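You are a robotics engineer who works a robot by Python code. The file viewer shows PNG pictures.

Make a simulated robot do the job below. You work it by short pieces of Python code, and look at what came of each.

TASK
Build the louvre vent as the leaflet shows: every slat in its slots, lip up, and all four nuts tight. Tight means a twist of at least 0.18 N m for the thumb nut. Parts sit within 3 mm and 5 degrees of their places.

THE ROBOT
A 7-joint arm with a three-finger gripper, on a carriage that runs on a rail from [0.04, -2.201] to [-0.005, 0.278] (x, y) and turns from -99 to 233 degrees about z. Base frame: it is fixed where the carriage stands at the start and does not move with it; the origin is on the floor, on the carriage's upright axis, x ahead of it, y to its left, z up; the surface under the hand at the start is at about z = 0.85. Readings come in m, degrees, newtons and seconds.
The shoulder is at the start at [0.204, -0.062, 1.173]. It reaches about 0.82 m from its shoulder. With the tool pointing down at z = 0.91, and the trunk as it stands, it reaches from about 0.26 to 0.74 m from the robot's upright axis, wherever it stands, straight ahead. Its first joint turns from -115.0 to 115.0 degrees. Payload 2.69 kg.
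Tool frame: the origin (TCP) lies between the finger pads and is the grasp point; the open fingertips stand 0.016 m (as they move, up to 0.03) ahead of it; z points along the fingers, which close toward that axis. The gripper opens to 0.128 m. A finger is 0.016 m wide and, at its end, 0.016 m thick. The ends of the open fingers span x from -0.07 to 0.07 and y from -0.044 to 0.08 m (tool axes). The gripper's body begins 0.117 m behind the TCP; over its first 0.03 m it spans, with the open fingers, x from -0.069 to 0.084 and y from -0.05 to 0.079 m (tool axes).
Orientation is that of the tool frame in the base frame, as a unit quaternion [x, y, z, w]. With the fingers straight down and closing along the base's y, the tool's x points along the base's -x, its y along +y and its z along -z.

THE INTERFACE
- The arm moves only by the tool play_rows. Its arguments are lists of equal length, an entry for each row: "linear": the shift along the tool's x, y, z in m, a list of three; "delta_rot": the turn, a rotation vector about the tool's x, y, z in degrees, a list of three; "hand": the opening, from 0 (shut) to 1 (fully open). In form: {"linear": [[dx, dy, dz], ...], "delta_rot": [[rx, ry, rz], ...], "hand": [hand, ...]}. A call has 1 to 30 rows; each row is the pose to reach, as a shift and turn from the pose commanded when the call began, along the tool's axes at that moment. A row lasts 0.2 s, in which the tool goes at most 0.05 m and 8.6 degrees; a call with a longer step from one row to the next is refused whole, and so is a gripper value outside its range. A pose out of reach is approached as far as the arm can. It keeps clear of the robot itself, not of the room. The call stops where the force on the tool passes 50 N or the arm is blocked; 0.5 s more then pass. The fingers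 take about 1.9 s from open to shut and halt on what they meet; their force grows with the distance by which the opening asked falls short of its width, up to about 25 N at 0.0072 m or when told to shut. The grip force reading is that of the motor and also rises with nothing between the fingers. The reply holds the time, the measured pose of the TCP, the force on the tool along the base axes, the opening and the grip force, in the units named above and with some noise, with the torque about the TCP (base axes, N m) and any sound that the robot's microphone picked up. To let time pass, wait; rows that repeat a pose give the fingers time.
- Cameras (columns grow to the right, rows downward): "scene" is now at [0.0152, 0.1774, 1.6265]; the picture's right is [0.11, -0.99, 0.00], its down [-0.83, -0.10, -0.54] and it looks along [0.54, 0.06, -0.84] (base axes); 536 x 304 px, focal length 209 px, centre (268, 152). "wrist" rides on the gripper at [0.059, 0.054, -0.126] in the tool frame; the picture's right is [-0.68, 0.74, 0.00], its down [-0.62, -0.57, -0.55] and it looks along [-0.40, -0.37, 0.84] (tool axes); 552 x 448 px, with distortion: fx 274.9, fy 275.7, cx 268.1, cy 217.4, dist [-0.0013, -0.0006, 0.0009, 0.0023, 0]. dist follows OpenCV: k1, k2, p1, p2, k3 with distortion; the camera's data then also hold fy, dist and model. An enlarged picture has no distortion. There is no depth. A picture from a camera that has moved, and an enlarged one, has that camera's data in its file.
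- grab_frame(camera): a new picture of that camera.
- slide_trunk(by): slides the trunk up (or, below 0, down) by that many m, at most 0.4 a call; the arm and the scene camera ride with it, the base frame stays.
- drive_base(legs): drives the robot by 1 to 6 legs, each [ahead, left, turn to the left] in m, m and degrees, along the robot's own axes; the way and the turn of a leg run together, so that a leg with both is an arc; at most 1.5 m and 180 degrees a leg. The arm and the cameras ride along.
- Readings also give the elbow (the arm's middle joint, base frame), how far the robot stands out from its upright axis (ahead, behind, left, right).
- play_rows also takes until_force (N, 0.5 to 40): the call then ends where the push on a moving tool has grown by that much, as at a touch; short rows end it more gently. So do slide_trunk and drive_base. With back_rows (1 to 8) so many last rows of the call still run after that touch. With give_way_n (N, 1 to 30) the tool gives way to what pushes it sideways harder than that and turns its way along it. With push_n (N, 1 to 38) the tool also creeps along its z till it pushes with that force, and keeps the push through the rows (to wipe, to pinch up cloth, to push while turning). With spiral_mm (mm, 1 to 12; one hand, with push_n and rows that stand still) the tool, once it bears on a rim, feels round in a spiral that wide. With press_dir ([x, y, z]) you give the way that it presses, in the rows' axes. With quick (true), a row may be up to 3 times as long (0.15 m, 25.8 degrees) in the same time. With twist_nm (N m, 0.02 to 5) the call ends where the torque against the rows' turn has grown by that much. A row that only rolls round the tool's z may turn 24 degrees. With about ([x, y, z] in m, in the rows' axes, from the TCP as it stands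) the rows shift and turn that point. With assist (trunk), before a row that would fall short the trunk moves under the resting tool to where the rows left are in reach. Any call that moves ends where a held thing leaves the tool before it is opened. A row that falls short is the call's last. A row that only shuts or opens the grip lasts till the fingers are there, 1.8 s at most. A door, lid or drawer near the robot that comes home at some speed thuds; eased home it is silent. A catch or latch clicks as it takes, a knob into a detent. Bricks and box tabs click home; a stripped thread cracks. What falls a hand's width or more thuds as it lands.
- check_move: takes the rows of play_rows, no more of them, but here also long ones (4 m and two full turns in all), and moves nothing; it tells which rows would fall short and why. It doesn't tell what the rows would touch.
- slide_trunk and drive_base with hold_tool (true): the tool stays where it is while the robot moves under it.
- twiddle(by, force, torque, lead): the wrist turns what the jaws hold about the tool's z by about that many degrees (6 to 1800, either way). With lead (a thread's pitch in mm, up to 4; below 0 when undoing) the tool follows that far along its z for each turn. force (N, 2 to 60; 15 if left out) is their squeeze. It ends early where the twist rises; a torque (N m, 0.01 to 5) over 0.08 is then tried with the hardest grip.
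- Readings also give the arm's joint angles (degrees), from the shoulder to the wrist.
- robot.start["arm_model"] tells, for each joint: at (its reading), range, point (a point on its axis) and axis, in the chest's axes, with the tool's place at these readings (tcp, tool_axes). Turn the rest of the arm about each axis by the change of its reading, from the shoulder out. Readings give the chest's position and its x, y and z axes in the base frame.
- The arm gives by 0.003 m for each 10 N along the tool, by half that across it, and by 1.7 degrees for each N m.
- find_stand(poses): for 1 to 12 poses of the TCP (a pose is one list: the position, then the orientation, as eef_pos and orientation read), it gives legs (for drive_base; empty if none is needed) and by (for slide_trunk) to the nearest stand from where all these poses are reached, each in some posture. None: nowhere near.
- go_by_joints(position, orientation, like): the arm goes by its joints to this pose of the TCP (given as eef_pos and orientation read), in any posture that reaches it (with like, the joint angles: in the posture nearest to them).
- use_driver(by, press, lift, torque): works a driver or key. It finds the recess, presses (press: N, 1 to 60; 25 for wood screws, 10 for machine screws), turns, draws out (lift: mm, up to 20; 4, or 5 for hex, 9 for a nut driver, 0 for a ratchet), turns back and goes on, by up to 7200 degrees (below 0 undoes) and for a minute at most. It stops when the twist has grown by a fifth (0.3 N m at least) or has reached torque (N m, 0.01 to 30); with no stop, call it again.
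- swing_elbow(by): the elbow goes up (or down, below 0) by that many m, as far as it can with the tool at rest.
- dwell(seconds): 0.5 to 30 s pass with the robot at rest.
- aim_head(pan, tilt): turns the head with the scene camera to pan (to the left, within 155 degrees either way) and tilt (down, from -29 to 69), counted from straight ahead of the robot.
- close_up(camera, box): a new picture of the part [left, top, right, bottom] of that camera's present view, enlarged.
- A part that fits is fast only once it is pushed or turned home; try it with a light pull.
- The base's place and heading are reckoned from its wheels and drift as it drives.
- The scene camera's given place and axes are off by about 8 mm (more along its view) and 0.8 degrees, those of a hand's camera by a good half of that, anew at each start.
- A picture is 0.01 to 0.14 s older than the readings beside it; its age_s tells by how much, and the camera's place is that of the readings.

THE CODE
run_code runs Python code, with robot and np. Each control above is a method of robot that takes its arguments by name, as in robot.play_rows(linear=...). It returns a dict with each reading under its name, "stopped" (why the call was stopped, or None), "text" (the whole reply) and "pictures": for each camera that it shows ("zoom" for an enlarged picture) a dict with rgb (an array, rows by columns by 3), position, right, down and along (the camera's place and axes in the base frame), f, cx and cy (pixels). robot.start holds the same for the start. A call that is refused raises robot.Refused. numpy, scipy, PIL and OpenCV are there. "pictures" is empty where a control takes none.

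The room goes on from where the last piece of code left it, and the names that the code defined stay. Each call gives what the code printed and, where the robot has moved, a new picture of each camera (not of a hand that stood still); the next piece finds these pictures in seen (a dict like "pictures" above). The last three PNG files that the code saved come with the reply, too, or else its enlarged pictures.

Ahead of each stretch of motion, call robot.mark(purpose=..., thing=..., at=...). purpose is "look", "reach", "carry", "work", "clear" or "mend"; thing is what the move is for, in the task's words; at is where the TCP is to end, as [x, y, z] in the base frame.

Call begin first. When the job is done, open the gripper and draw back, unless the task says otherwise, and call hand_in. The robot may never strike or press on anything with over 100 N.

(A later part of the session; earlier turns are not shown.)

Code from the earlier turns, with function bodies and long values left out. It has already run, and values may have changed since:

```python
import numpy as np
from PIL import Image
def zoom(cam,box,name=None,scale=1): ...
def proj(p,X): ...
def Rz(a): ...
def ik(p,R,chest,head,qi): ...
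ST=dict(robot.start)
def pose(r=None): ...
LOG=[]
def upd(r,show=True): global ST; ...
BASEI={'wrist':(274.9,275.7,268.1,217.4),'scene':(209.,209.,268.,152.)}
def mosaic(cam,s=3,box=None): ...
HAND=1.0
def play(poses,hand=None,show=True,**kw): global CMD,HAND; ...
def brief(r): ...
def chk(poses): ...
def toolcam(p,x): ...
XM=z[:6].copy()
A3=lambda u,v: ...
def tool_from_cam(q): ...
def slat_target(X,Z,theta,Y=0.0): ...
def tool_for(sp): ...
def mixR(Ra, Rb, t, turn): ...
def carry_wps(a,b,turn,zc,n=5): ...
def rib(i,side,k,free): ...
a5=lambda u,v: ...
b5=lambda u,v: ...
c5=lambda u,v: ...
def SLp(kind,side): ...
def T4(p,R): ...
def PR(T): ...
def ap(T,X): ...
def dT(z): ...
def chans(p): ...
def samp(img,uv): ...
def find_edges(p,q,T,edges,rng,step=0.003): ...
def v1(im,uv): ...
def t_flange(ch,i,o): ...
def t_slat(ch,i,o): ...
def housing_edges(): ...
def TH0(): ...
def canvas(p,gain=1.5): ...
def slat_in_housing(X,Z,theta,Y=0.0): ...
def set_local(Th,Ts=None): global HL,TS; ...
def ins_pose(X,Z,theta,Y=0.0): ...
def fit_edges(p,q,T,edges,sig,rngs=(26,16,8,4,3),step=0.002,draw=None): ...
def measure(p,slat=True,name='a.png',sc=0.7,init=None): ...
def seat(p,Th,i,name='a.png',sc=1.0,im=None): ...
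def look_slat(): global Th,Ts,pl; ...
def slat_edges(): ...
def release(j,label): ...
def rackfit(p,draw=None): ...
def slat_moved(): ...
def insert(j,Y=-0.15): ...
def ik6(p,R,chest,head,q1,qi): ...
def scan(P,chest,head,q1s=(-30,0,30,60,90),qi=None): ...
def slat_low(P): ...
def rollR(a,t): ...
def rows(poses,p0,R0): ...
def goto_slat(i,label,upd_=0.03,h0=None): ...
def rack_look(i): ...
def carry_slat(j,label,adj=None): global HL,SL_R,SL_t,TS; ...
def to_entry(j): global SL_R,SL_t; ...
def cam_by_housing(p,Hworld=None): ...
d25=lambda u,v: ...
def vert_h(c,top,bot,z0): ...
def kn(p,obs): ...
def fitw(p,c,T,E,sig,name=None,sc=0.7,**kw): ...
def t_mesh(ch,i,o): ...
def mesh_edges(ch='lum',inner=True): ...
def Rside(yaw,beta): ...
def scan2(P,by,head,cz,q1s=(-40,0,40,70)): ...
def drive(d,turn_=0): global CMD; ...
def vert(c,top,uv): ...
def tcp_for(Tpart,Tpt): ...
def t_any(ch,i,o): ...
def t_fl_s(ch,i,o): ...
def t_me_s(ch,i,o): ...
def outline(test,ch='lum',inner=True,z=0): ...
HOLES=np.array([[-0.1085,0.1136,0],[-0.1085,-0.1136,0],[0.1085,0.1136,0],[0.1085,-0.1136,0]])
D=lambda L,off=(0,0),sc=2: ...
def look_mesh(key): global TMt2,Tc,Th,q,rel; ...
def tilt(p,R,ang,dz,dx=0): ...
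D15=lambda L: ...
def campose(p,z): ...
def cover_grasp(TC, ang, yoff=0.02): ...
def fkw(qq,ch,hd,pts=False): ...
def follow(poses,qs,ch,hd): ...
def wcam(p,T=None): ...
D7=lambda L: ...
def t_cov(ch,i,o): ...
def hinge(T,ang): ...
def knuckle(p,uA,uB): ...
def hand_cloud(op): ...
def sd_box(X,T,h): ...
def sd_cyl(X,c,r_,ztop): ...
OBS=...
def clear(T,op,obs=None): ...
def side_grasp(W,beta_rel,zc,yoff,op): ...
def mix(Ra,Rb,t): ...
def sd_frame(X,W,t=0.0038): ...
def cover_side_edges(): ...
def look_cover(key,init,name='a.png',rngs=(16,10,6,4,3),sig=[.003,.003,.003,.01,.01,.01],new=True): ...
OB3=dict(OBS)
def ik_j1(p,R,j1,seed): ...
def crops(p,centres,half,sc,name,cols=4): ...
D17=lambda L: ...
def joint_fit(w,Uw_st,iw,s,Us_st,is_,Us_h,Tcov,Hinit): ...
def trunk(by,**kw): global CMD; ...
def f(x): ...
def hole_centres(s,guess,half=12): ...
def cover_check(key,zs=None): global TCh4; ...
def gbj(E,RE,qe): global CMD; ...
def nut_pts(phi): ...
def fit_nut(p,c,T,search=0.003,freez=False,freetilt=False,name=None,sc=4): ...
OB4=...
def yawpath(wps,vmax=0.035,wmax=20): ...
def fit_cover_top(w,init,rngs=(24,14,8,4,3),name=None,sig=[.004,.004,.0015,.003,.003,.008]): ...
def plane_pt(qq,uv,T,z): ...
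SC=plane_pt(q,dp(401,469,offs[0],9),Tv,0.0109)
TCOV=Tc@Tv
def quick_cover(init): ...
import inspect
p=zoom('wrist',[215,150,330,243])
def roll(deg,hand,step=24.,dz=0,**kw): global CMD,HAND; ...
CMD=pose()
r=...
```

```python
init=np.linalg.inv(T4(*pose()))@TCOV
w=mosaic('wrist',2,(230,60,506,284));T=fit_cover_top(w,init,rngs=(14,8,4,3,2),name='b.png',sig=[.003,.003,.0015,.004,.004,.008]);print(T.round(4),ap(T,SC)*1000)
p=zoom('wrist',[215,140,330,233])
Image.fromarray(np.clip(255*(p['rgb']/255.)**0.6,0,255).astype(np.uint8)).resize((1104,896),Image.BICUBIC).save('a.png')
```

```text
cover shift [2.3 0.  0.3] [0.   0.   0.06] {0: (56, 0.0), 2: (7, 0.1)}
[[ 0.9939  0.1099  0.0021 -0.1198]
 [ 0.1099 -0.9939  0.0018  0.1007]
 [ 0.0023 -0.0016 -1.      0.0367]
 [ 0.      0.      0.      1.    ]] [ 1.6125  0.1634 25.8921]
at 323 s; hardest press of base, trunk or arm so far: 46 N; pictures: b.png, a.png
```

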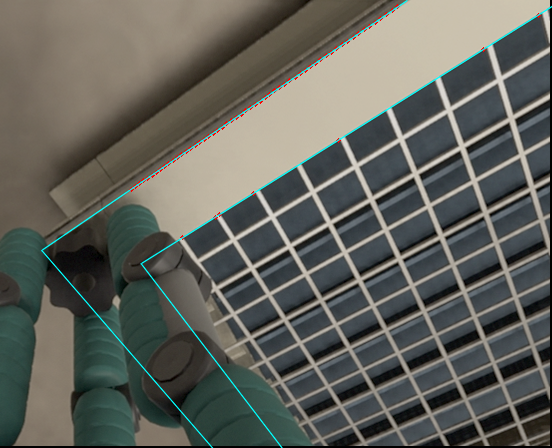

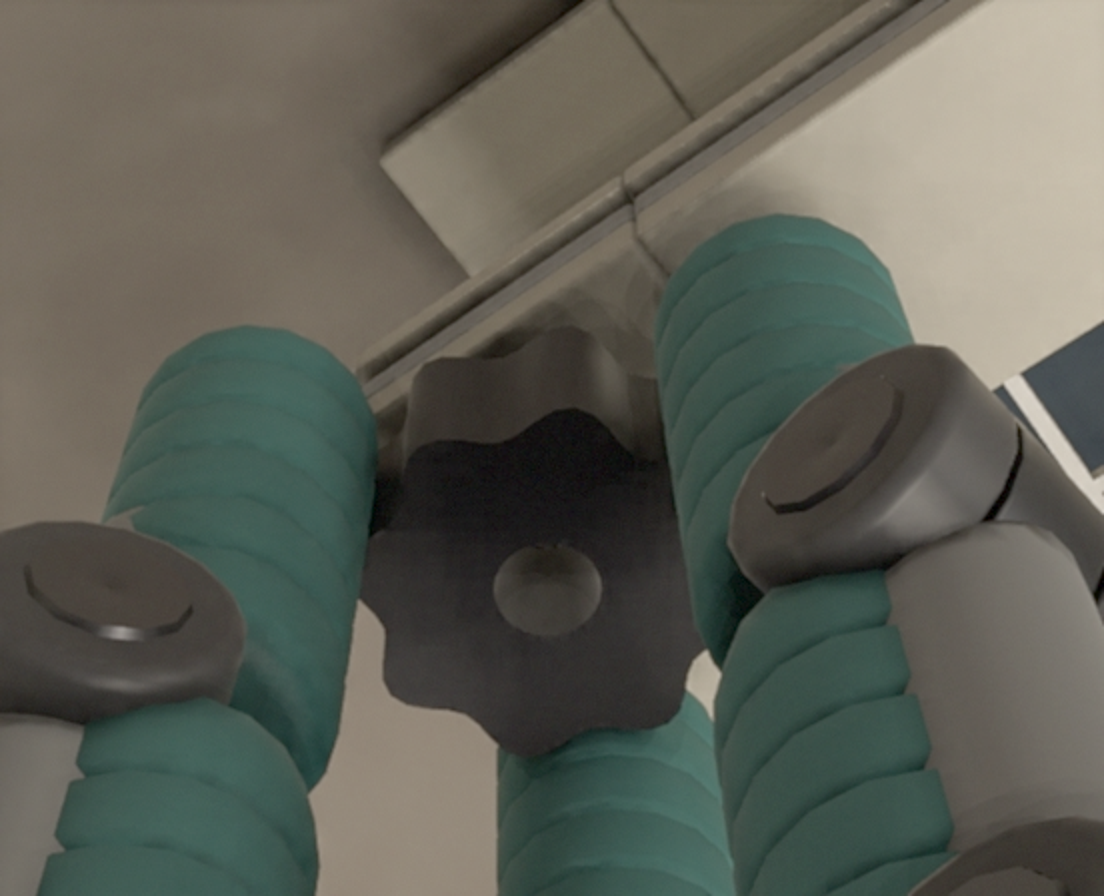

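```python
r=roll(-1e-6,0.27)  if False else None
lin=[[0,0,0]]*13;a=[0,0]+list(np.linspace(0,-253,12)[1:])
r=upd(robot.play_rows(linear=lin,delta_rot=[[0,0,float(x)] for x in a],hand=[0.27]*13),False);HAND=0.27;print(brief(r));CMD=pose()
r=upd(robot.twiddle(by=1800,lead=1.0,torque=0.28,force=15),True);CMD=pose();print(CMD)
```

```text
time_s: 327.4 | eef_pos: [0.6488, 0.4324, 0.9381] | ft_force: [0.0, -0.2, -0.3] | wrist_torque: [0.01, -0.01, -0.01] | grip_width: 0.0348 | grasp_force: 0.1 | joint angles: [-8.6, 20.2, 56.6, 68.6, -17.3, 64.1, -79.0] | joints allow a turn about the tool's z of: [270.0, -100.0] | hardest press of base, trunk or arm so far: 46 N | stops so far: 2
time_s: 336.3
eef_pos: [0.6493, 0.432, 0.9378]
orientation: [-0.587, 0.81, 0.0, 0.002]
ft_force: [0.5, -0.8, 0.3]
mean force: [-0.25, -0.53, 0.04]
wrist_torque: [0.03, -0.05, -0.03]
grip_width: 0.0243
grasp_force: 25.0
joint angles: [-8.7, 20.2, 56.6, 68.6, -17.3, 64.0, -78.6]
elbow: [0.4411, 0.3921, 1.3252]
trunk travel left (down, up): [-0.813, 0.177]
robot x, y, heading: [-0.0021, 0.2465, 21.8]
stands out: [0.746, 1.066, 0.273, 2.522]
chest position: [-0.004, 0.2431, 1.196]
chest axes: [[0.9269, 0.3754, 0.0], [-0.3754, 0.9269, 0.0001], [0.0, -0.0001, 1.0]]
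head pan, tilt: [6.5, 57.0]
hardest press of base, trunk or arm so far: 46 N
stops so far: 2
fingers rolled: 0.0
strokes: 0
stopped: the jaws are shut, and hold nothing
(array([0.6493, 0.432 , 0.9378]), array([[-0.3113, -0.9503,  0.0032],
       [-0.9503,  0.3113,  0.0023],
       [-0.0032, -0.0023, -1.    ]]))
at 337 s; hardest press of base, trunk or arm so far: 46 N; pictures: scene, wrist
```

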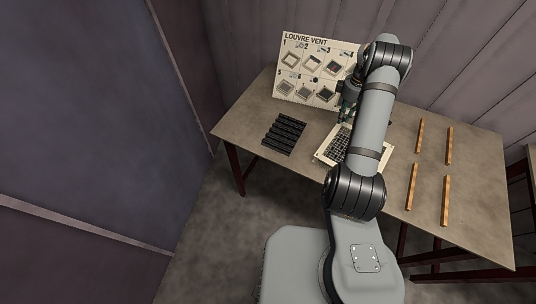

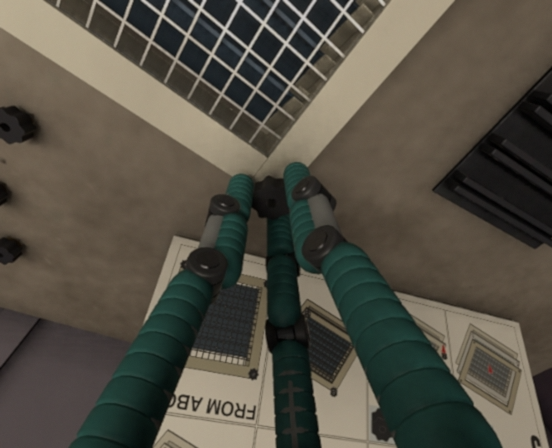

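```python
HAND=0.0
def rl(angles,hands,**kw):
    global CMD,HAND
    r=upd(robot.play_rows(linear=[[0,0,0]]*len(angles),delta_rot=[[0,0,float(x)] for x in angles],hand=[float(h) for h in hands],**kw),False)
    HAND=float(hands[-1]);CMD=pose(r)
    print('t',r['time_s'],'p',r['eef_pos'],'F',r['ft_force'],'Tq',r['wrist_torque'],'w',r['grip_width'],r['grasp_force'],'q',r['joint angles'],r["joints allow a turn about the tool's z of"],'|',r['stopped'],[ (k,v) for k,v in r.items() if 'sound' in k or 'heard' in k or 'mic' in k])
    return r
def ramp(deg,step=23.5):
    n=int(np.ceil(abs(deg)/step))+1
    v=np.ones(n);v[0]=v[-1]=0.55
    a=np.cumsum(v)/v.sum()*deg
    assert np.abs(np.diff(np.r_[0,a])).max()<=24
    return list(a)
a=ramp(240);r=rl(a,[0]*len(a),twist_nm=0.12)
print(r['text'])
```

```text
t 341.6 p [0.6507, 0.4319, 0.9376] F [5.2, 0.7, 0.0] Tq [0.02, 0.02, -0.01] w 0.0239 24.9 q [-32.8, 50.5, 67.3, 44.2, -23.3, 80.7, 149.6] [30.0, -340.0] | None []
time_s: 341.6
eef_pos: [0.6507, 0.4319, 0.9376]
orientation: [0.995, 0.103, 0.002, 0.003]
ft_force: [5.2, 0.7, 0.0]
wrist_torque: [0.02, 0.02, -0.01]
grip_width: 0.0239
grasp_force: 24.9
joint angles: [-32.8, 50.5, 67.3, 44.2, -23.3, 80.7, 149.6]
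elbow: [0.4181, 0.4179, 1.2705]
joints allow a turn about the tool's z of: [30.0, -340.0]
trunk travel left (down, up): [-0.813, 0.177]
robot x, y, heading: [-0.0021, 0.2464, 21.8]
stands out: [0.748, 1.066, 0.273, 2.522]
chest position: [-0.0035, 0.2433, 1.1927]
chest axes: [[0.9269, 0.3754, -0.0007], [-0.3754, 0.9269, 0.0001], [0.0007, 0.0002, 1.0]]
head pan, tilt: [6.5, 57.0]
hardest press of base, trunk or arm so far: 46 N
stops so far: 2
at 342 s; hardest press of base, trunk or arm so far: 46 N; pictures: scene, wrist
```

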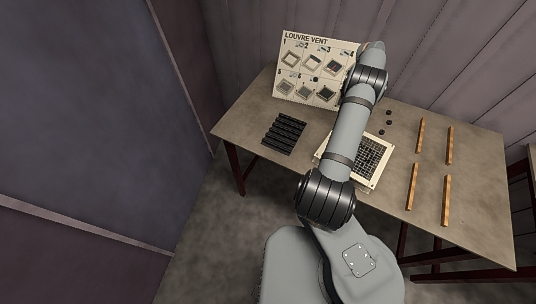

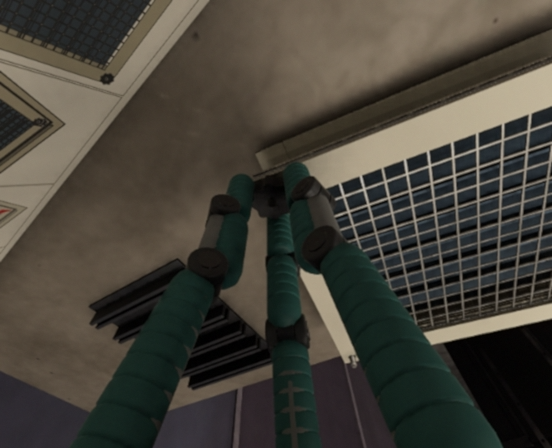

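```python
def regrip(back,grip=0.17,op=0.27,shift=(0,0,0)):
    global CMD,HAND
    R=pose()[1];s=(R.T@np.array(shift,float)).tolist()
    a=[0,-8]+[-8+x for x in ramp(-(back-8))];a=a+[a[-1]]
    lin=[[0,0,0]]+[s]*(len(a)-1)
    r=upd(robot.play_rows(linear=lin,delta_rot=[[0,0,float(x)] for x in a],hand=[op]*(len(a)-1)+[grip]),False)
    HAND=grip;CMD=pose(r)
    print('regrip t',r['time_s'],'p',r['eef_pos'],'F',r['ft_force'],'Tq',r['wrist_torque'],'w',r['grip_width'],r['grasp_force'],'q7',r['joint angles'][6],r["joints allow a turn about the tool's z of"],'|',r['stopped'])
    return r
r=regrip(315,shift=(0.0009,0,0))
if not r['stopped']:
    a=ramp(280);r=rl(a,[HAND]*len(a),twist_nm=0.12)
```

```text
regrip t 346.4 p [0.6509, 0.4326, 0.9391] F [0.3, 0.7, 0.1] Tq [0.03, -0.01, 0.03] w 0.0247 7.2 q7 -149.9 [340.0, -20.0] | None
t 349.4 p [0.6509, 0.4324, 0.9388] F [-0.7, 1.7, 1.0] Tq [0.09, 0.04, -0.01] w 0.0239 6.4 q [-29.6, 46.7, 65.9, 48.2, -22.1, 78.0, 116.4] [60.0, -300.0] | None []
at 349 s; hardest press of base, trunk or arm so far: 46 N; pictures: scene, wrist
```

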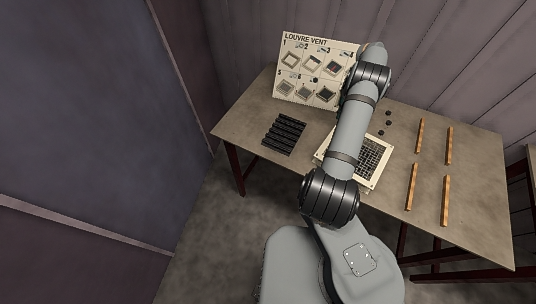

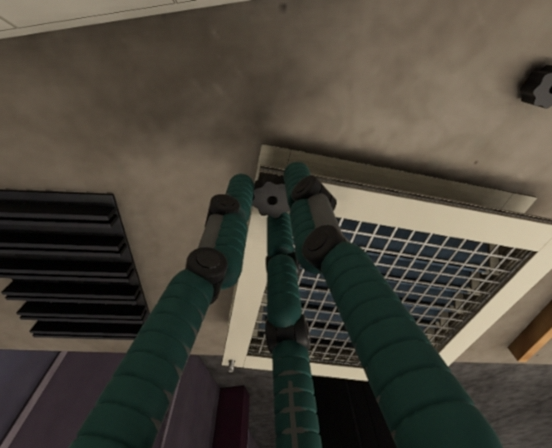

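```python
def nut_in_hand(z0=0.018,name='a.png'):
    p=mosaic('wrist',5,(215,150,325,239));c=toolcam(p,XM)
    Tn,ph=fit_nut(p,c,T4(np.array([0.0007,0,z0]),np.diag([1.,-1,-1])),search=0.002,freez=True,name=name)
    print('nut top in tool',(Tn[:3,3]*1000).round(2),'phase',round(ph,1));return Tn,ph,p
Tn,ph,p=nut_in_hand()
init=np.linalg.inv(T4(*pose()))@TCOV
w=mosaic('wrist',2,(250,130,526,354));T=fit_cover_top(w,init,rngs=(14,8,4,3,2),name='b.png',sig=[.003,.003,.0015,.004,.004,.008]);print(ap(T,SC*[1,1,0])*1000)
```

```text
nut top in tool [ 0.61  0.63 19.36] phase 13.9
cover shift [ 2.6  1.4 -1.5] [-0.07  0.16  0.07] {0: (47, 0.5), 2: (25, 0.5), 3: (40, 0.1), 5: (51, 0.4), 7: (84, 0.6)}
[ 1.0441  1.0486 37.7654]
at 349 s; hardest press of base, trunk or arm so far: 46 N; pictures: a.png, b.png
```

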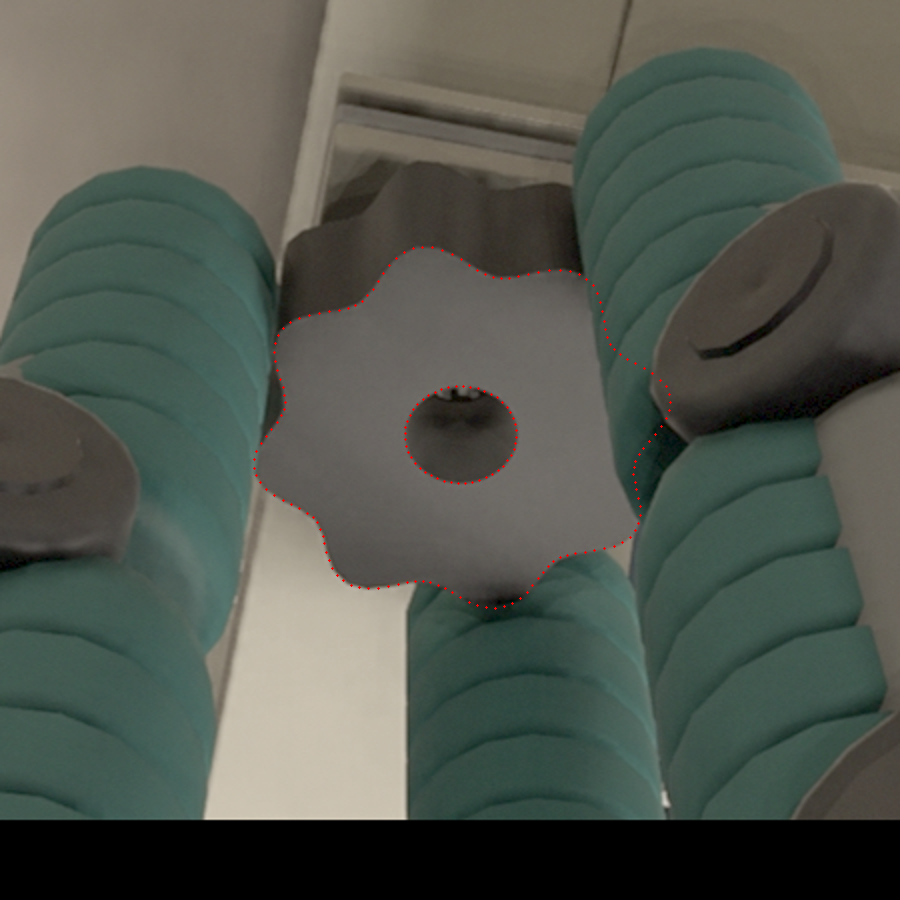

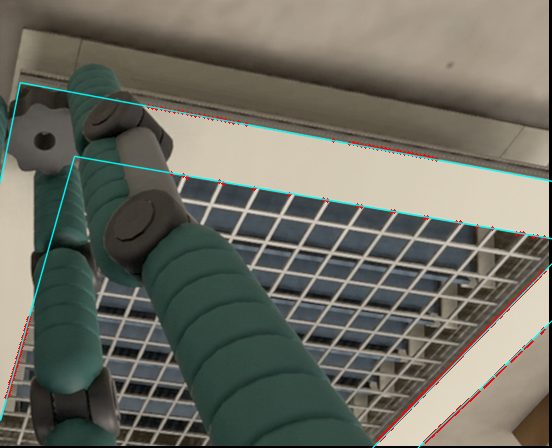

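```python
for k in range(3):
    r=regrip(280,grip=0.155)
    if r['stopped']: break
    a=ramp(280,step=20);r=rl(a,[HAND]*len(a),twist_nm=0.1)
    if r['stopped'] or abs(r['wrist_torque'][2])>0.08: break
    Tn,ph,p=nut_in_hand(0.020)
print(r['text'])
```

```text
regrip t 353.7 p [0.6506, 0.4321, 0.9384] F [1.3, -0.1, -0.3] Tq [0.01, 0.02, 0.0] w 0.0239 13.7 q7 -149.0 [340.0, -20.0] | None
t 357.1 p [0.6511, 0.4322, 0.9376] F [3.3, 0.8, 0.7] Tq [0.05, -0.01, 0.01] w 0.0239 14.4 q [-31.3, 48.9, 66.5, 47.4, -21.9, 77.7, 115.8] [60.0, -300.0] | None []
nut top in tool [ 1.    0.41 18.33] phase 4.8
regrip t 361.6 p [0.6508, 0.4323, 0.9382] F [-0.1, 0.2, -0.3] Tq [0.02, -0.02, -0.03] w 0.0249 14.0 q7 -148.9 [340.0, -20.0] | None
t 365.5 p [0.6503, 0.431, 0.9382] F [-0.2, -0.4, -2.6] Tq [-0.01, -0.08, -0.03] w 0.0249 14.0 q [-29.9, 47.1, 65.6, 48.2, -22.2, 78.1, 116.2] [60.0, -300.0] | None []
nut top in tool [ 0.8   0.43 19.23] phase 38.5
regrip t 370.2 p [0.6505, 0.4319, 0.9399] F [2.6, -0.6, -0.3] Tq [-0.07, -0.1, 0.0] w 0.0244 14.2 q7 -149.2 [340.0, -20.0] | None
t 371.9 p [0.6501, 0.432, 0.9397] F [-0.9, -0.9, 0.2] Tq [0.02, -0.01, -0.02] w 0.0244 14.3 q [-7.4, 18.4, 56.5, 68.2, -17.9, 64.8, -67.6] [260.0, -110.0] | stopped in row 7: the torque grew by the amount asked; the commanded pose is now the measured one []
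time_s: 371.9
eef_pos: [0.6501, 0.432, 0.9397]
orientation: [-0.508, 0.861, -0.002, -0.001]
ft_force: [-0.9, -0.9, 0.2]
wrist_torque: [0.02, -0.01, -0.02]
grip_width: 0.0244
grasp_force: 14.3
joint angles: [-7.4, 18.4, 56.5, 68.2, -17.9, 64.8, -67.6]
elbow: [0.4441, 0.3903, 1.3217]
joints allow a turn about the tool's z of: [260.0, -110.0]
trunk travel left (down, up): [-0.811, 0.179]
robot x, y, heading: [-0.0021, 0.2464, 21.8]
stands out: [0.748, 1.066, 0.273, 2.522]
chest position: [-0.0039, 0.2432, 1.194]
chest axes: [[0.9269, 0.3754, 0.0], [-0.3754, 0.9269, -0.0001], [0.0, 0.0001, 1.0]]
head pan, tilt: [6.5, 57.0]
hardest press of base, trunk or arm so far: 46 N
stops so far: 2
stopped in row 7: the torque grew by the amount asked; the commanded pose is now the measured one
at 372 s; hardest press of base, trunk or arm so far: 46 N; pictures: scene, wrist, a.png
```

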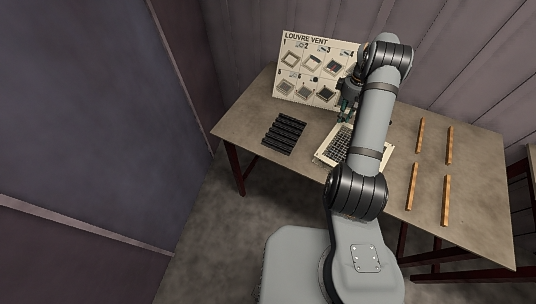

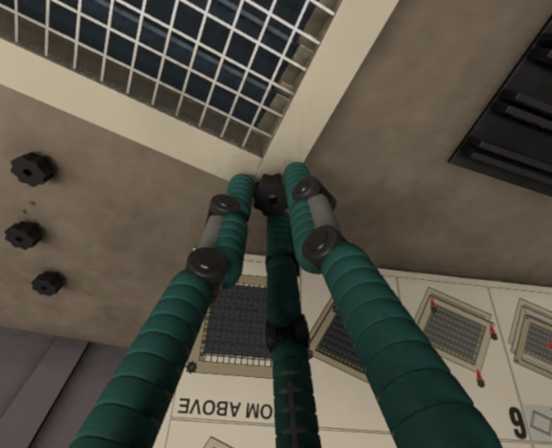

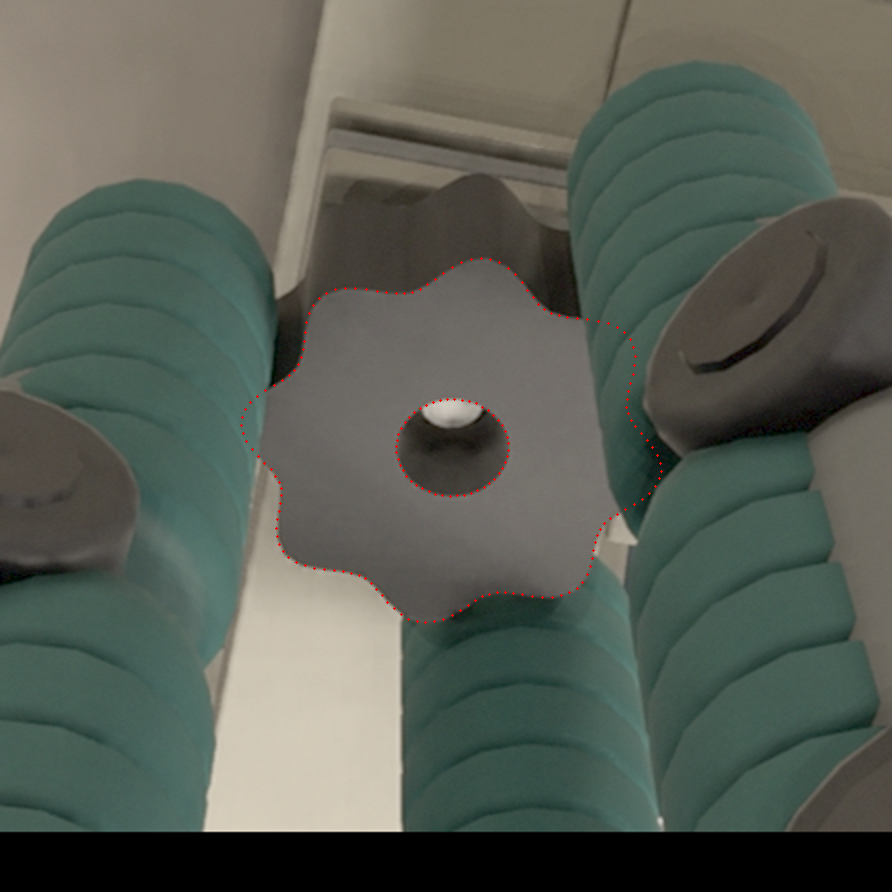

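```python
r=rl([0],[0])
a=list(np.arange(1,31)*2.5);r=rl(a,[0]*30,twist_nm=0.28)
print(r['text'])
Tn,ph,p=nut_in_hand(0.020)
```

```text
t 373.0 p [0.6501, 0.432, 0.9397] F [0.6, 1.3, 1.6] Tq [0.01, 0.04, 0.03] w 0.0244 24.3 q [-7.3, 18.3, 56.6, 68.1, -17.9, 64.9, -67.7] [260.0, -110.0] | None []
t 378.9 p [0.65, 0.4323, 0.9396] F [0.7, -0.7, 0.0] Tq [0.04, -0.02, -0.2] w 0.0244 24.5 q [-13.0, 25.8, 58.1, 64.7, -18.6, 67.4, -16.0] [200.0, -160.0] | stopped in row 24: the torque grew by the amount asked; the commanded pose is now the measured one []
time_s: 378.9
eef_pos: [0.65, 0.4323, 0.9396]
orientation: [-0.059, 0.998, -0.001, -0.001]
ft_force: [0.7, -0.7, 0.0]
wrist_torque: [0.04, -0.02, -0.2]
grip_width: 0.0244
grasp_force: 24.5
joint angles: [-13.0, 25.8, 58.1, 64.7, -18.6, 67.4, -16.0]
elbow: [0.4377, 0.4002, 1.3174]
joints allow a turn about the tool's z of: [200.0, -160.0]
trunk travel left (down, up): [-0.811, 0.179]
robot x, y, heading: [-0.0021, 0.2465, 21.8]
stands out: [0.751, 1.066, 0.273, 2.522]
chest position: [-0.0038, 0.243, 1.1939]
chest axes: [[0.9269, 0.3754, 0.0], [-0.3754, 0.9269, 0.0], [0.0, 0.0, 1.0]]
head pan, tilt: [6.5, 57.0]
hardest press of base, trunk or arm so far: 46 N
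stops so far: 2
stopped in row 24: the torque grew by the amount asked; the commanded pose is now the measured one
nut top in tool [-0.11  0.09 21.9 ] phase 27.3
at 379 s; hardest press of base, trunk or arm so far: 46 N; pictures: scene, wrist, a.png
```

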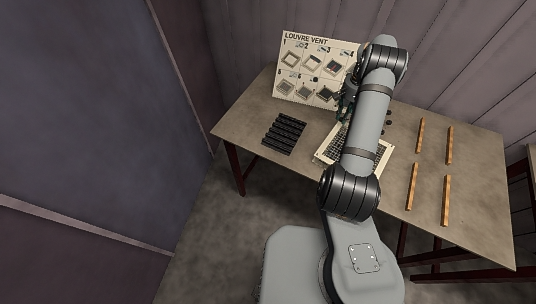

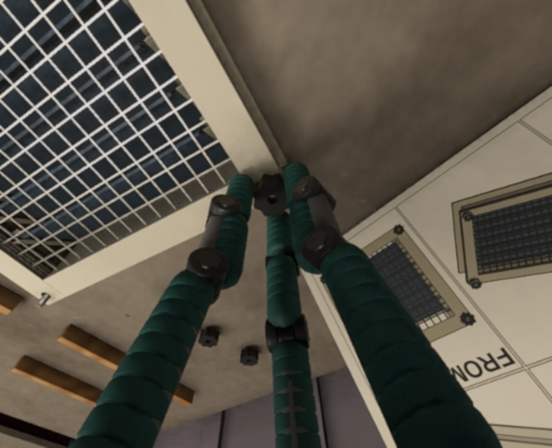

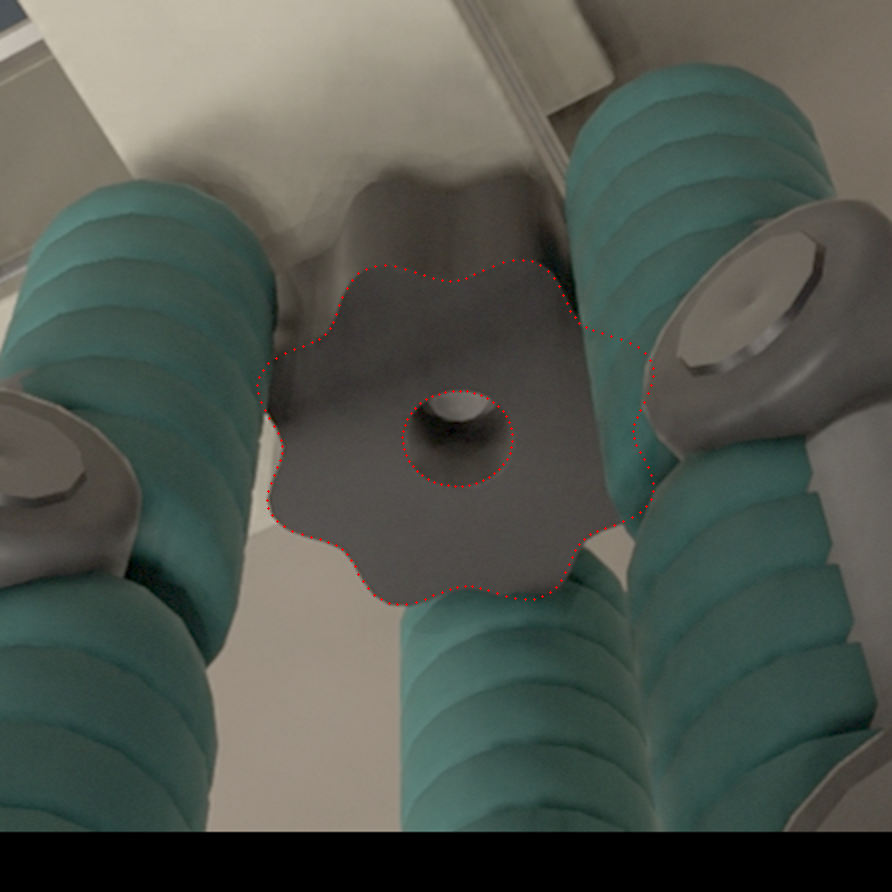

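```python
r=rl([2.5,5,7.5,10,10,10],[0]*6,twist_nm=0.2)
print(r['text'])
g=robot.grab_frame(camera='wrist');print({k:v for k,v in g.items() if k not in('pictures',)})
Tn,ph,p=nut_in_hand(0.020)
```

```text
t 379.7 p [0.65, 0.4323, 0.9396] F [-0.5, -0.3, -0.2] Tq [0.01, -0.04, -0.22] w 0.0244 24.5 q [-13.1, 25.9, 58.1, 64.7, -18.5, 67.4, -15.1] [200.0, -160.0] | stopped in row 3: the torque grew by the amount asked; the commanded pose is now the measured one []
time_s: 379.7
eef_pos: [0.65, 0.4323, 0.9396]
orientation: [-0.051, 0.999, -0.001, -0.001]
ft_force: [-0.5, -0.3, -0.2]
wrist_torque: [0.01, -0.04, -0.22]
grip_width: 0.0244
grasp_force: 24.5
joint angles: [-13.1, 25.9, 58.1, 64.7, -18.5, 67.4, -15.1]
elbow: [0.4377, 0.4002, 1.3174]
joints allow a turn about the tool's z of: [200.0, -160.0]
trunk travel left (down, up): [-0.811, 0.179]
robot x, y, heading: [-0.0021, 0.2465, 21.8]
stands out: [0.751, 1.066, 0.273, 2.522]
chest position: [-0.0038, 0.243, 1.1939]
chest axes: [[0.9269, 0.3754, 0.0], [-0.3754, 0.9269, 0.0], [0.0, 0.0, 1.0]]
head pan, tilt: [6.5, 57.0]
hardest press of base, trunk or arm so far: 46 N
stops so far: 2
stopped in row 3: the torque grew by the amount asked; the commanded pose is now the measured one
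{'stopped': None, 'text': 'taken', 'taken': ''}
nut top in tool [-0.21 -0.01 22.13] phase 27.2
at 380 s; hardest press of base, trunk or arm so far: 46 N; pictures: scene, wrist, a.png
```

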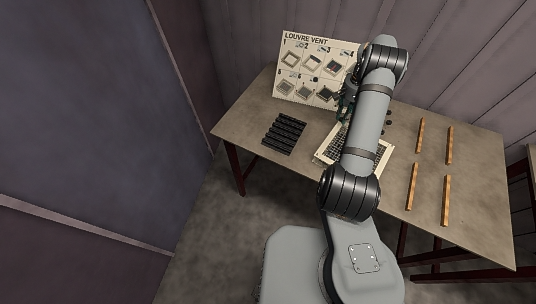

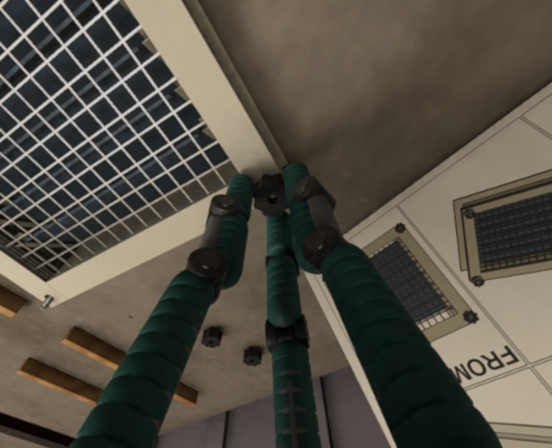

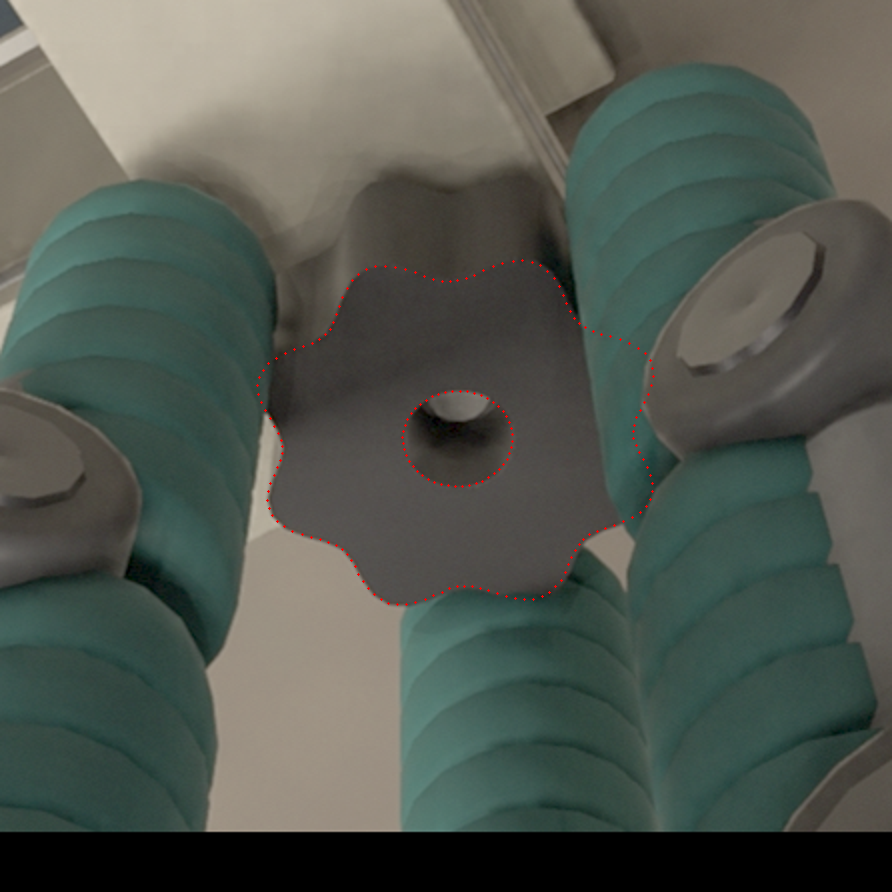

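```python
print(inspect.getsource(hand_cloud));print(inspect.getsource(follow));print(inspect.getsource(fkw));print(list(OBS),list(OB3),list(OB4))
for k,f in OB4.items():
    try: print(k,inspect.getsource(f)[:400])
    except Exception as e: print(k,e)
ch=np.array(ST['chest position']);q=np.array(ST['joint angles'])
R=pose()[1];print('yaw now',np.degrees(np.arctan2(R[1,1],R[0,1])), Rside(90,90))
for nm,p in (('N2',(0.715,0.250,0.8852)),('N2h',(0.715,0.250,0.95)),('NL',(0.4356,0.4628,0.94)),('NR',(0.4035,0.2379,0.94)),('FR',(0.618,0.207,0.94))):
    for yaw in (230,180,90,0):
        qi=q.copy();qi[6]=80-yaw
        qq,e=ik(p,Rside(yaw,90),ch,22.05,qi);print(nm,yaw,qq.round(0),round(e,2))
```

```text
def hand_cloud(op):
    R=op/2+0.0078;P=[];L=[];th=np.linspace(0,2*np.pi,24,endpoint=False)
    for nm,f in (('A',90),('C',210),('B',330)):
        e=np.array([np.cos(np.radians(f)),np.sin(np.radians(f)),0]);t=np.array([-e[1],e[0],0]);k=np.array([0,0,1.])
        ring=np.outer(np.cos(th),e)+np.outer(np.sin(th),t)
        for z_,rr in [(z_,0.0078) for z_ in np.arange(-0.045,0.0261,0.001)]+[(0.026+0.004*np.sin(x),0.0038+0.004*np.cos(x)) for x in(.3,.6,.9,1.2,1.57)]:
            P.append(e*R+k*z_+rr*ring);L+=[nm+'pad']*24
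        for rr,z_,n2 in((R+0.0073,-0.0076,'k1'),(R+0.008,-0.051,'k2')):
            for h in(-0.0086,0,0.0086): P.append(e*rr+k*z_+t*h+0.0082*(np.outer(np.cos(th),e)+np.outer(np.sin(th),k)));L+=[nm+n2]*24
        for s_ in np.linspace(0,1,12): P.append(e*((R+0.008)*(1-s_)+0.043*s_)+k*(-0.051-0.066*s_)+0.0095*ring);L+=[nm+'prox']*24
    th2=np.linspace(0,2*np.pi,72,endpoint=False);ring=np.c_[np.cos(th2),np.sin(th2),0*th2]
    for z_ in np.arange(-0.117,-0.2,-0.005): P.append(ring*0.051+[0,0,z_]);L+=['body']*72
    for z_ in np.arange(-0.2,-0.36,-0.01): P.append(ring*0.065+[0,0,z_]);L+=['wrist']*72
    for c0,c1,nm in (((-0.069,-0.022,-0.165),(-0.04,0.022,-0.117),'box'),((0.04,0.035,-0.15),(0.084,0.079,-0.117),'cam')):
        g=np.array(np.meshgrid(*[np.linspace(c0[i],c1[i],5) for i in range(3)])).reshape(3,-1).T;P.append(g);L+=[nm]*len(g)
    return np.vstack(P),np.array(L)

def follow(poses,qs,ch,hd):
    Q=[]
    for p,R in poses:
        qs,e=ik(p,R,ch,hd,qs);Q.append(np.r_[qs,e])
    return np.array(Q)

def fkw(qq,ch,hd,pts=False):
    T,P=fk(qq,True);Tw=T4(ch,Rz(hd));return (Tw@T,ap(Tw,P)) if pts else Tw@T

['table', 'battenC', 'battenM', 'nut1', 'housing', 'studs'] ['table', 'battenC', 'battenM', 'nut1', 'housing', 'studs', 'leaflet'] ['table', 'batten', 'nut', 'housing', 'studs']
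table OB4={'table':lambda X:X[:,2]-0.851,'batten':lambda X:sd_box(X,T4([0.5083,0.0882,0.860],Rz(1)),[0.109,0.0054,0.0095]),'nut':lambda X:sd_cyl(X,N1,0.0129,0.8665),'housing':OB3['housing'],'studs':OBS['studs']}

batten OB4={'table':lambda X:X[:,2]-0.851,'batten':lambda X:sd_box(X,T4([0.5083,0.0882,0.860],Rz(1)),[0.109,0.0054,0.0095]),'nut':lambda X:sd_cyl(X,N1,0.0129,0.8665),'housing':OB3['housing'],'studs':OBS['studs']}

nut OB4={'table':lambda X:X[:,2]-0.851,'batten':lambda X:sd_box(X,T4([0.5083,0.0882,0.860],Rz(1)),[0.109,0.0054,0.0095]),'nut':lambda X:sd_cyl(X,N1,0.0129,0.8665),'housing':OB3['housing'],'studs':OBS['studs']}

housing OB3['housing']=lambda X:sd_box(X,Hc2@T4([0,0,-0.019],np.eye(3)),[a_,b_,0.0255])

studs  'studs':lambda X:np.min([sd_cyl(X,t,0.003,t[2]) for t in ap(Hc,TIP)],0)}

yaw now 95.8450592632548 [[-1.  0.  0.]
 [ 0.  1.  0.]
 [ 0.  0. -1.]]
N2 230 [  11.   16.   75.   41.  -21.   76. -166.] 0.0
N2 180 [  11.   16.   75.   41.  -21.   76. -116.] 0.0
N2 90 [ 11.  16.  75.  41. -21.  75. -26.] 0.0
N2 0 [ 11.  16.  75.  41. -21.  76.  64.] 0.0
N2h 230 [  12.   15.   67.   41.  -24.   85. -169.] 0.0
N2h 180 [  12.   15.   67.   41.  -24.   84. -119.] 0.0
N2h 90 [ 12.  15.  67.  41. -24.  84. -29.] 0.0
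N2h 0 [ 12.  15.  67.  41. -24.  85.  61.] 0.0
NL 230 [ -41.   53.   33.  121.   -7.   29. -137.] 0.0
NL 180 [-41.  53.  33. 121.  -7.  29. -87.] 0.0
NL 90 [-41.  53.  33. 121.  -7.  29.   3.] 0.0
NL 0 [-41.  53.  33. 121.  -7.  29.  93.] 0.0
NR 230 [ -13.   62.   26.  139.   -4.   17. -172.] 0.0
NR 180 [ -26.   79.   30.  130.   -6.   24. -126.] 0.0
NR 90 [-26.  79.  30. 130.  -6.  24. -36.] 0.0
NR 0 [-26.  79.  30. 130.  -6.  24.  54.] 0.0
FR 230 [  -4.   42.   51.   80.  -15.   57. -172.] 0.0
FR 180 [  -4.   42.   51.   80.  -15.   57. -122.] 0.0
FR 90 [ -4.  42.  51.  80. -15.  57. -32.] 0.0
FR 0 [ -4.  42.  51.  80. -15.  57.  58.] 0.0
at 380 s; hardest press of base, trunk or arm so far: 46 N; pictures: none, as the robot has not moved
```

```python
CMD=pose();p0=CMD[0].copy()
N2=np.array([0.715,0.250,0.8665])
robot.mark(purpose='clear',thing='thumb nut',at=(p0+[0,0,0.03]).tolist())
r=play([CMD],0.30)
y0=95.8
ps=yawpath([(p0+[0.001,-0.002,0.024],y0+4),(p0+[0.015,-0.04,0.036],y0+22),((0.708,0.275,0.955),150),((0.715,0.250,0.922),160)])
print(len(ps),chk(ps))
robot.mark(purpose='reach',thing='thumb nut',at=[0.715,0.250,0.8852])
r=play(ps,np.linspace(0.30,0.36,len(ps)))
def find_nut(P,box=None,s=4,search=0.004,name='a.png',**kw):
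    c0=wcam(dict(f=BASEI['wrist'][0],cx=BASEI['wrist'][2],cy=BASEI['wrist'][3]));u=proj(c0,np.array(P))[0]
    bw,bh=552/s,448/s;x0=float(np.clip(u[0]-bw/2,0,552-bw));y0=float(np.clip(u[1]-bh/2,0,448-bh))
    p=mosaic('wrist',s,(x0,y0,x0+bw,y0+bh));c=wcam(p)
    Tn,ph=fit_nut(p,c,T4(np.array(P),np.eye(3)),search=search,name=name,**kw);print('nut',Tn[:3,3].round(4),'phase',round(ph,1));return Tn,ph
Tn,ph=find_nut(N2,search=0.006)
```

```text
time_s: 380.3 | eef_pos: [0.65, 0.4323, 0.9397] | ft_force: [-0.6, 1.0, -1.2] | mean force: [-0.04, 0.02, -0.07] | wrist_torque: [0.01, 0.0, -0.02] | grip_width: 0.0384 | grasp_force: 0.0 | joint angles: [-13.0, 25.8, 58.1, 64.8, -18.5, 67.3, -15.5] | joints allow a turn about the tool's z of: [200.0, -160.0] | hardest press of base, trunk or arm so far: 46 N | stops so far: 2 err mm [0.  0.  0.1] deg [-0.01  0.12  0.58]
12 every row is in reach
time_s: 383.1 | eef_pos: [0.7167, 0.2493, 0.9205] | ft_force: [0.2, 0.3, -0.4] | wrist_torque: [0.0, 0.01, -0.03] | grip_width: 0.0464 | grasp_force: 0.1 | joint angles: [17.7, 7.5, 70.0, 42.7, -22.7, 79.8, -96.5] | joints allow a turn about the tool's z of: [280.0, -80.0] | hardest press of base, trunk or arm so far: 46 N | stops so far: 2 err mm [ 1.7 -0.7 -1.5] deg [-0.04  0.25  0.53]
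nut [0.7143 0.2498 0.8665] phase 12.2
at 383 s; hardest press of base, trunk or arm so far: 46 N; pictures: scene, wrist, a.png
```

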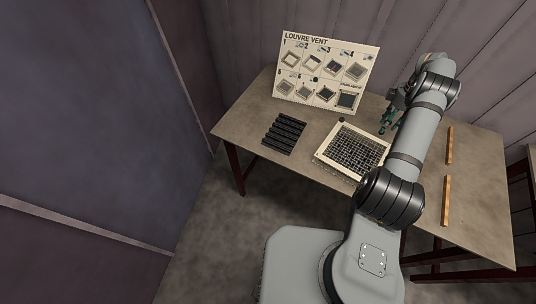

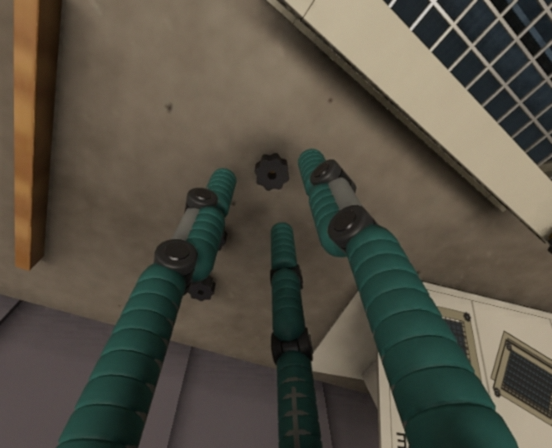

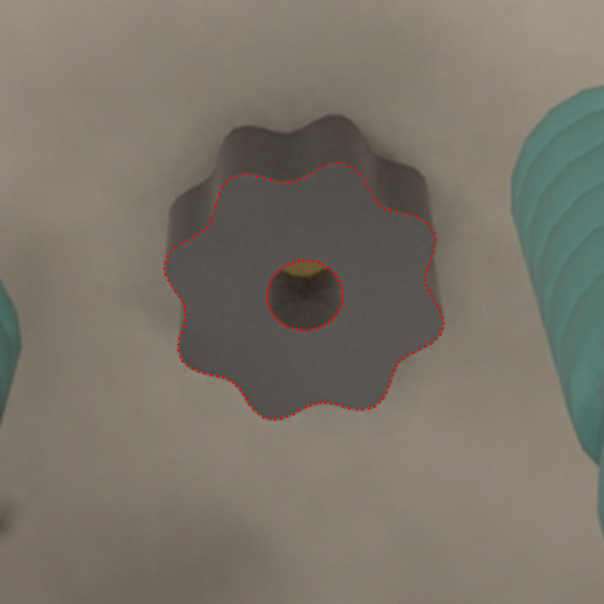

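```python
CMD=pose()
Tn,ph=find_nut(N2,search=0.004)
Tz,_=find_nut(Tn[:3,3],search=0.001,freez=True,name=None)
g=np.r_[Tn[:2,3],0.8852]-Rside(160,90)@np.array([0.0005,0.0002,0])
ps=yawpath([(g+[0,0,0.012],160),(g,160)],vmax=0.015)
r=play(ps,np.linspace(0.36,0.27,len(ps)))
Tn2,ph=find_nut(Tn[:3,3],search=0.002,name='a.png');print('in tool',(ap(np.linalg.inv(T4(*CMD)),Tn2[:3,3])*1000).round(1))
```

```text
nut [0.7151 0.2488 0.8665] phase 12.4
nut [0.7153 0.2489 0.866 ] phase 12.5
time_s: 384.6 | eef_pos: [0.7142, 0.2505, 0.8858] | ft_force: [0.0, 0.8, 0.7] | wrist_torque: [-0.02, 0.02, -0.01] | grip_width: 0.0338 | grasp_force: 0.0 | joint angles: [16.9, 8.6, 73.3, 44.4, -20.1, 73.3, -94.3] | joints allow a turn about the tool's z of: [280.0, -80.0] | hardest press of base, trunk or arm so far: 46 N | stops so far: 2 err mm [-1.3  1.3  0.6] deg [ 0.16 -0.03  0.21]
nut [0.7153 0.2482 0.8665] phase 12.5
in tool [ 1.  -0.1 18.7]
at 385 s; hardest press of base, trunk or arm so far: 46 N; pictures: scene, wrist, a.png
```

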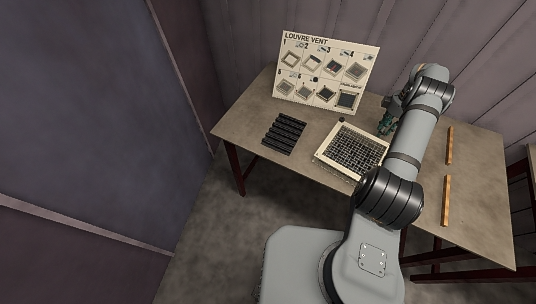

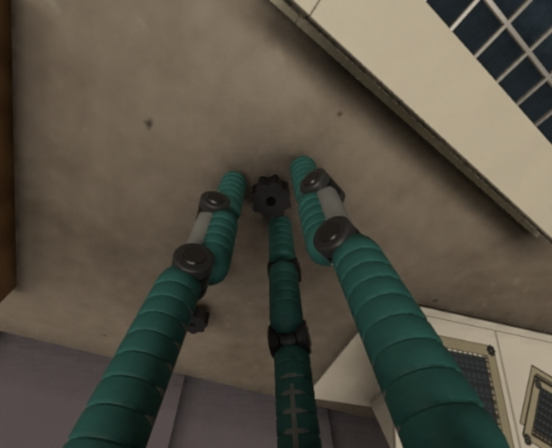

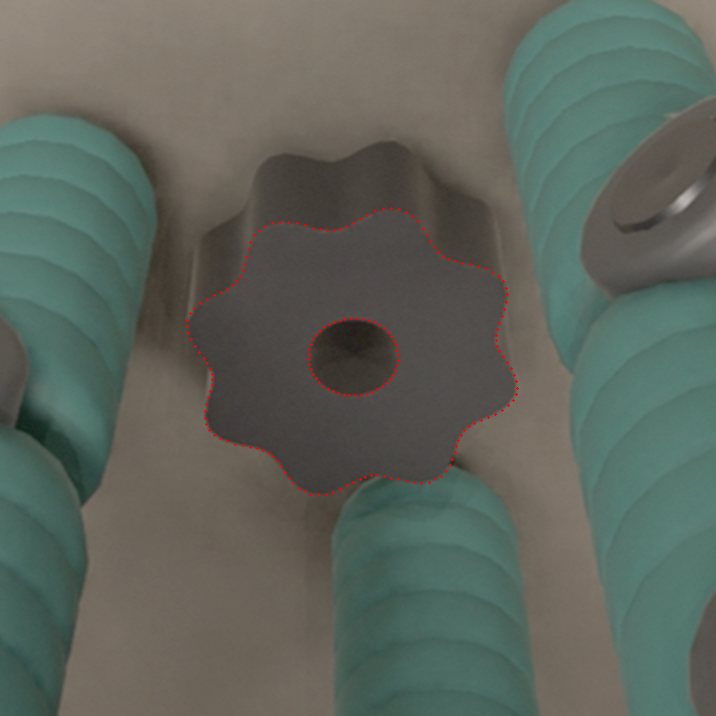

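```python
CMD=pose();p0=CMD[0].copy()
r=play([CMD],0.0)
if 0.021<r['grip_width']<0.027:
    S=np.array([0.4360,0.4630,0.9144])
    robot.mark(purpose='carry',thing='thumb nut',at=[S[0],S[1],0.9406])
    ps=yawpath([(p0+[-0.001,0.001,0.03],163),(p0+[-0.03,0.025,0.085],178),(S+[0.04,-0.03,0.078],232),(S+[0,0,0.070],245)],vmax=0.04)
    print(len(ps),chk(ps))
    r=play(ps,0.0)
```

```text
time_s: 385.4 | eef_pos: [0.7142, 0.2505, 0.8855] | ft_force: [-0.5, -0.3, 0.0] | mean force: [0.03, -0.14, -0.05] | wrist_torque: [-0.01, -0.03, 0.02] | grip_width: 0.0245 | grasp_force: 25.2 | joint angles: [16.9, 8.6, 73.3, 44.5, -20.1, 73.2, -94.2] | joints allow a turn about the tool's z of: [280.0, -80.0] | hardest press of base, trunk or arm so far: 46 N | stops so far: 2 err mm [ 0.   0.  -0.3] deg [0. 0. 0.]
15 every row is in reach
time_s: 388.9 | eef_pos: [0.4376, 0.4623, 0.9831] | ft_force: [0.6, -0.6, -0.7] | wrist_torque: [0.0, -0.01, 0.0] | grip_width: 0.0244 | grasp_force: 25.3 | joint angles: [-5.2, 0.4, 20.6, 130.5, -8.3, 33.7, -136.9] | joints allow a turn about the tool's z of: [330.0, -40.0] | hardest press of base, trunk or arm so far: 46 N | stops so far: 2 err mm [ 1.6 -0.7 -1.3] deg [ 0.16  0.2  -0.07]
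at 389 s; hardest press of base, trunk or arm so far: 46 N; pictures: scene, wrist
```

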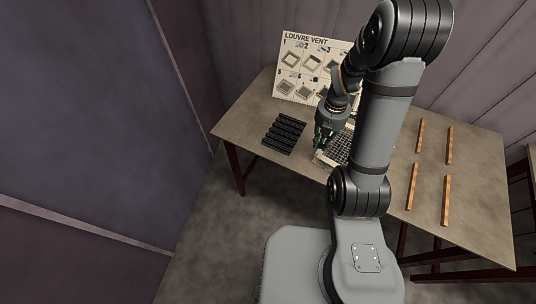

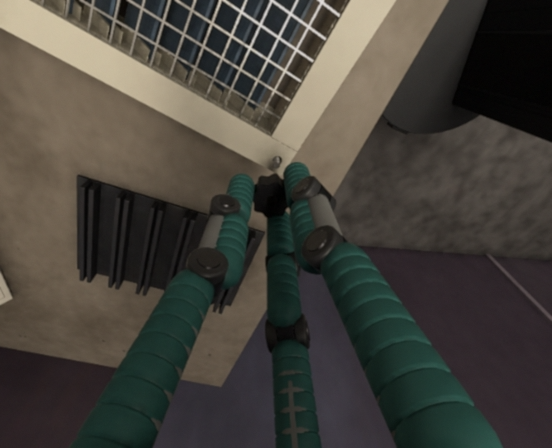

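```python
CMD=pose()
init=np.linalg.inv(T4(*CMD))@TCOV
w=mosaic('wrist',2,(138,0,414,224));Tc=fit_cover_top(w,init,rngs=(14,8,4,3,2),name='b.png',sig=[.003,.003,.0015,.003,.003,.008])
p=mosaic('wrist',6,(228,145,320,219.6));c=toolcam(p,XM)
Tn,ph=fit_nut(p,c,T4(np.array([0.0007,0,0.0187]),np.diag([1.,-1,-1])),search=0.002,freez=True,freetilt=True,name='a.png');print('nut',(Tn[:3,3]*1000).round(2),Tn[:3,2].round(3),ph)
Tn0,ph=fit_nut(p,c,T4(np.array([0.0007,0,0.0187]),np.diag([1.,-1,-1])),search=0.002,name=None);print('nut',(Tn0[:3,3]*1000).round(2),ph)
tip=np.r_[HOLES[0][:2],0.0109]
u=proj(c,ap(Tc,np.array([tip,HOLES[0]])));print(u)
offs=crops(p,[u[0]],50,8,'c.png',1);print(offs)
```

```text
cover shift [ 0.8 -1.2  0.5] [ 0.05 -0.02  0.02] {1: (63, 0.1), 3: (52, 0.1), 4: (76, -0.1), 6: (59, -0.0)}
nut [ 0.8   0.41 19.16] [-0.018  0.002 -1.   ] 35.3952856839932
nut [ 0.99  0.59 18.7 ] 35.67746744838702
[[294.7283 128.6191]
 [292.41    95.1112]]
[(245, 79)]
at 389 s; hardest press of base, trunk or arm so far: 46 N; pictures: b.png, a.png, c.png
```

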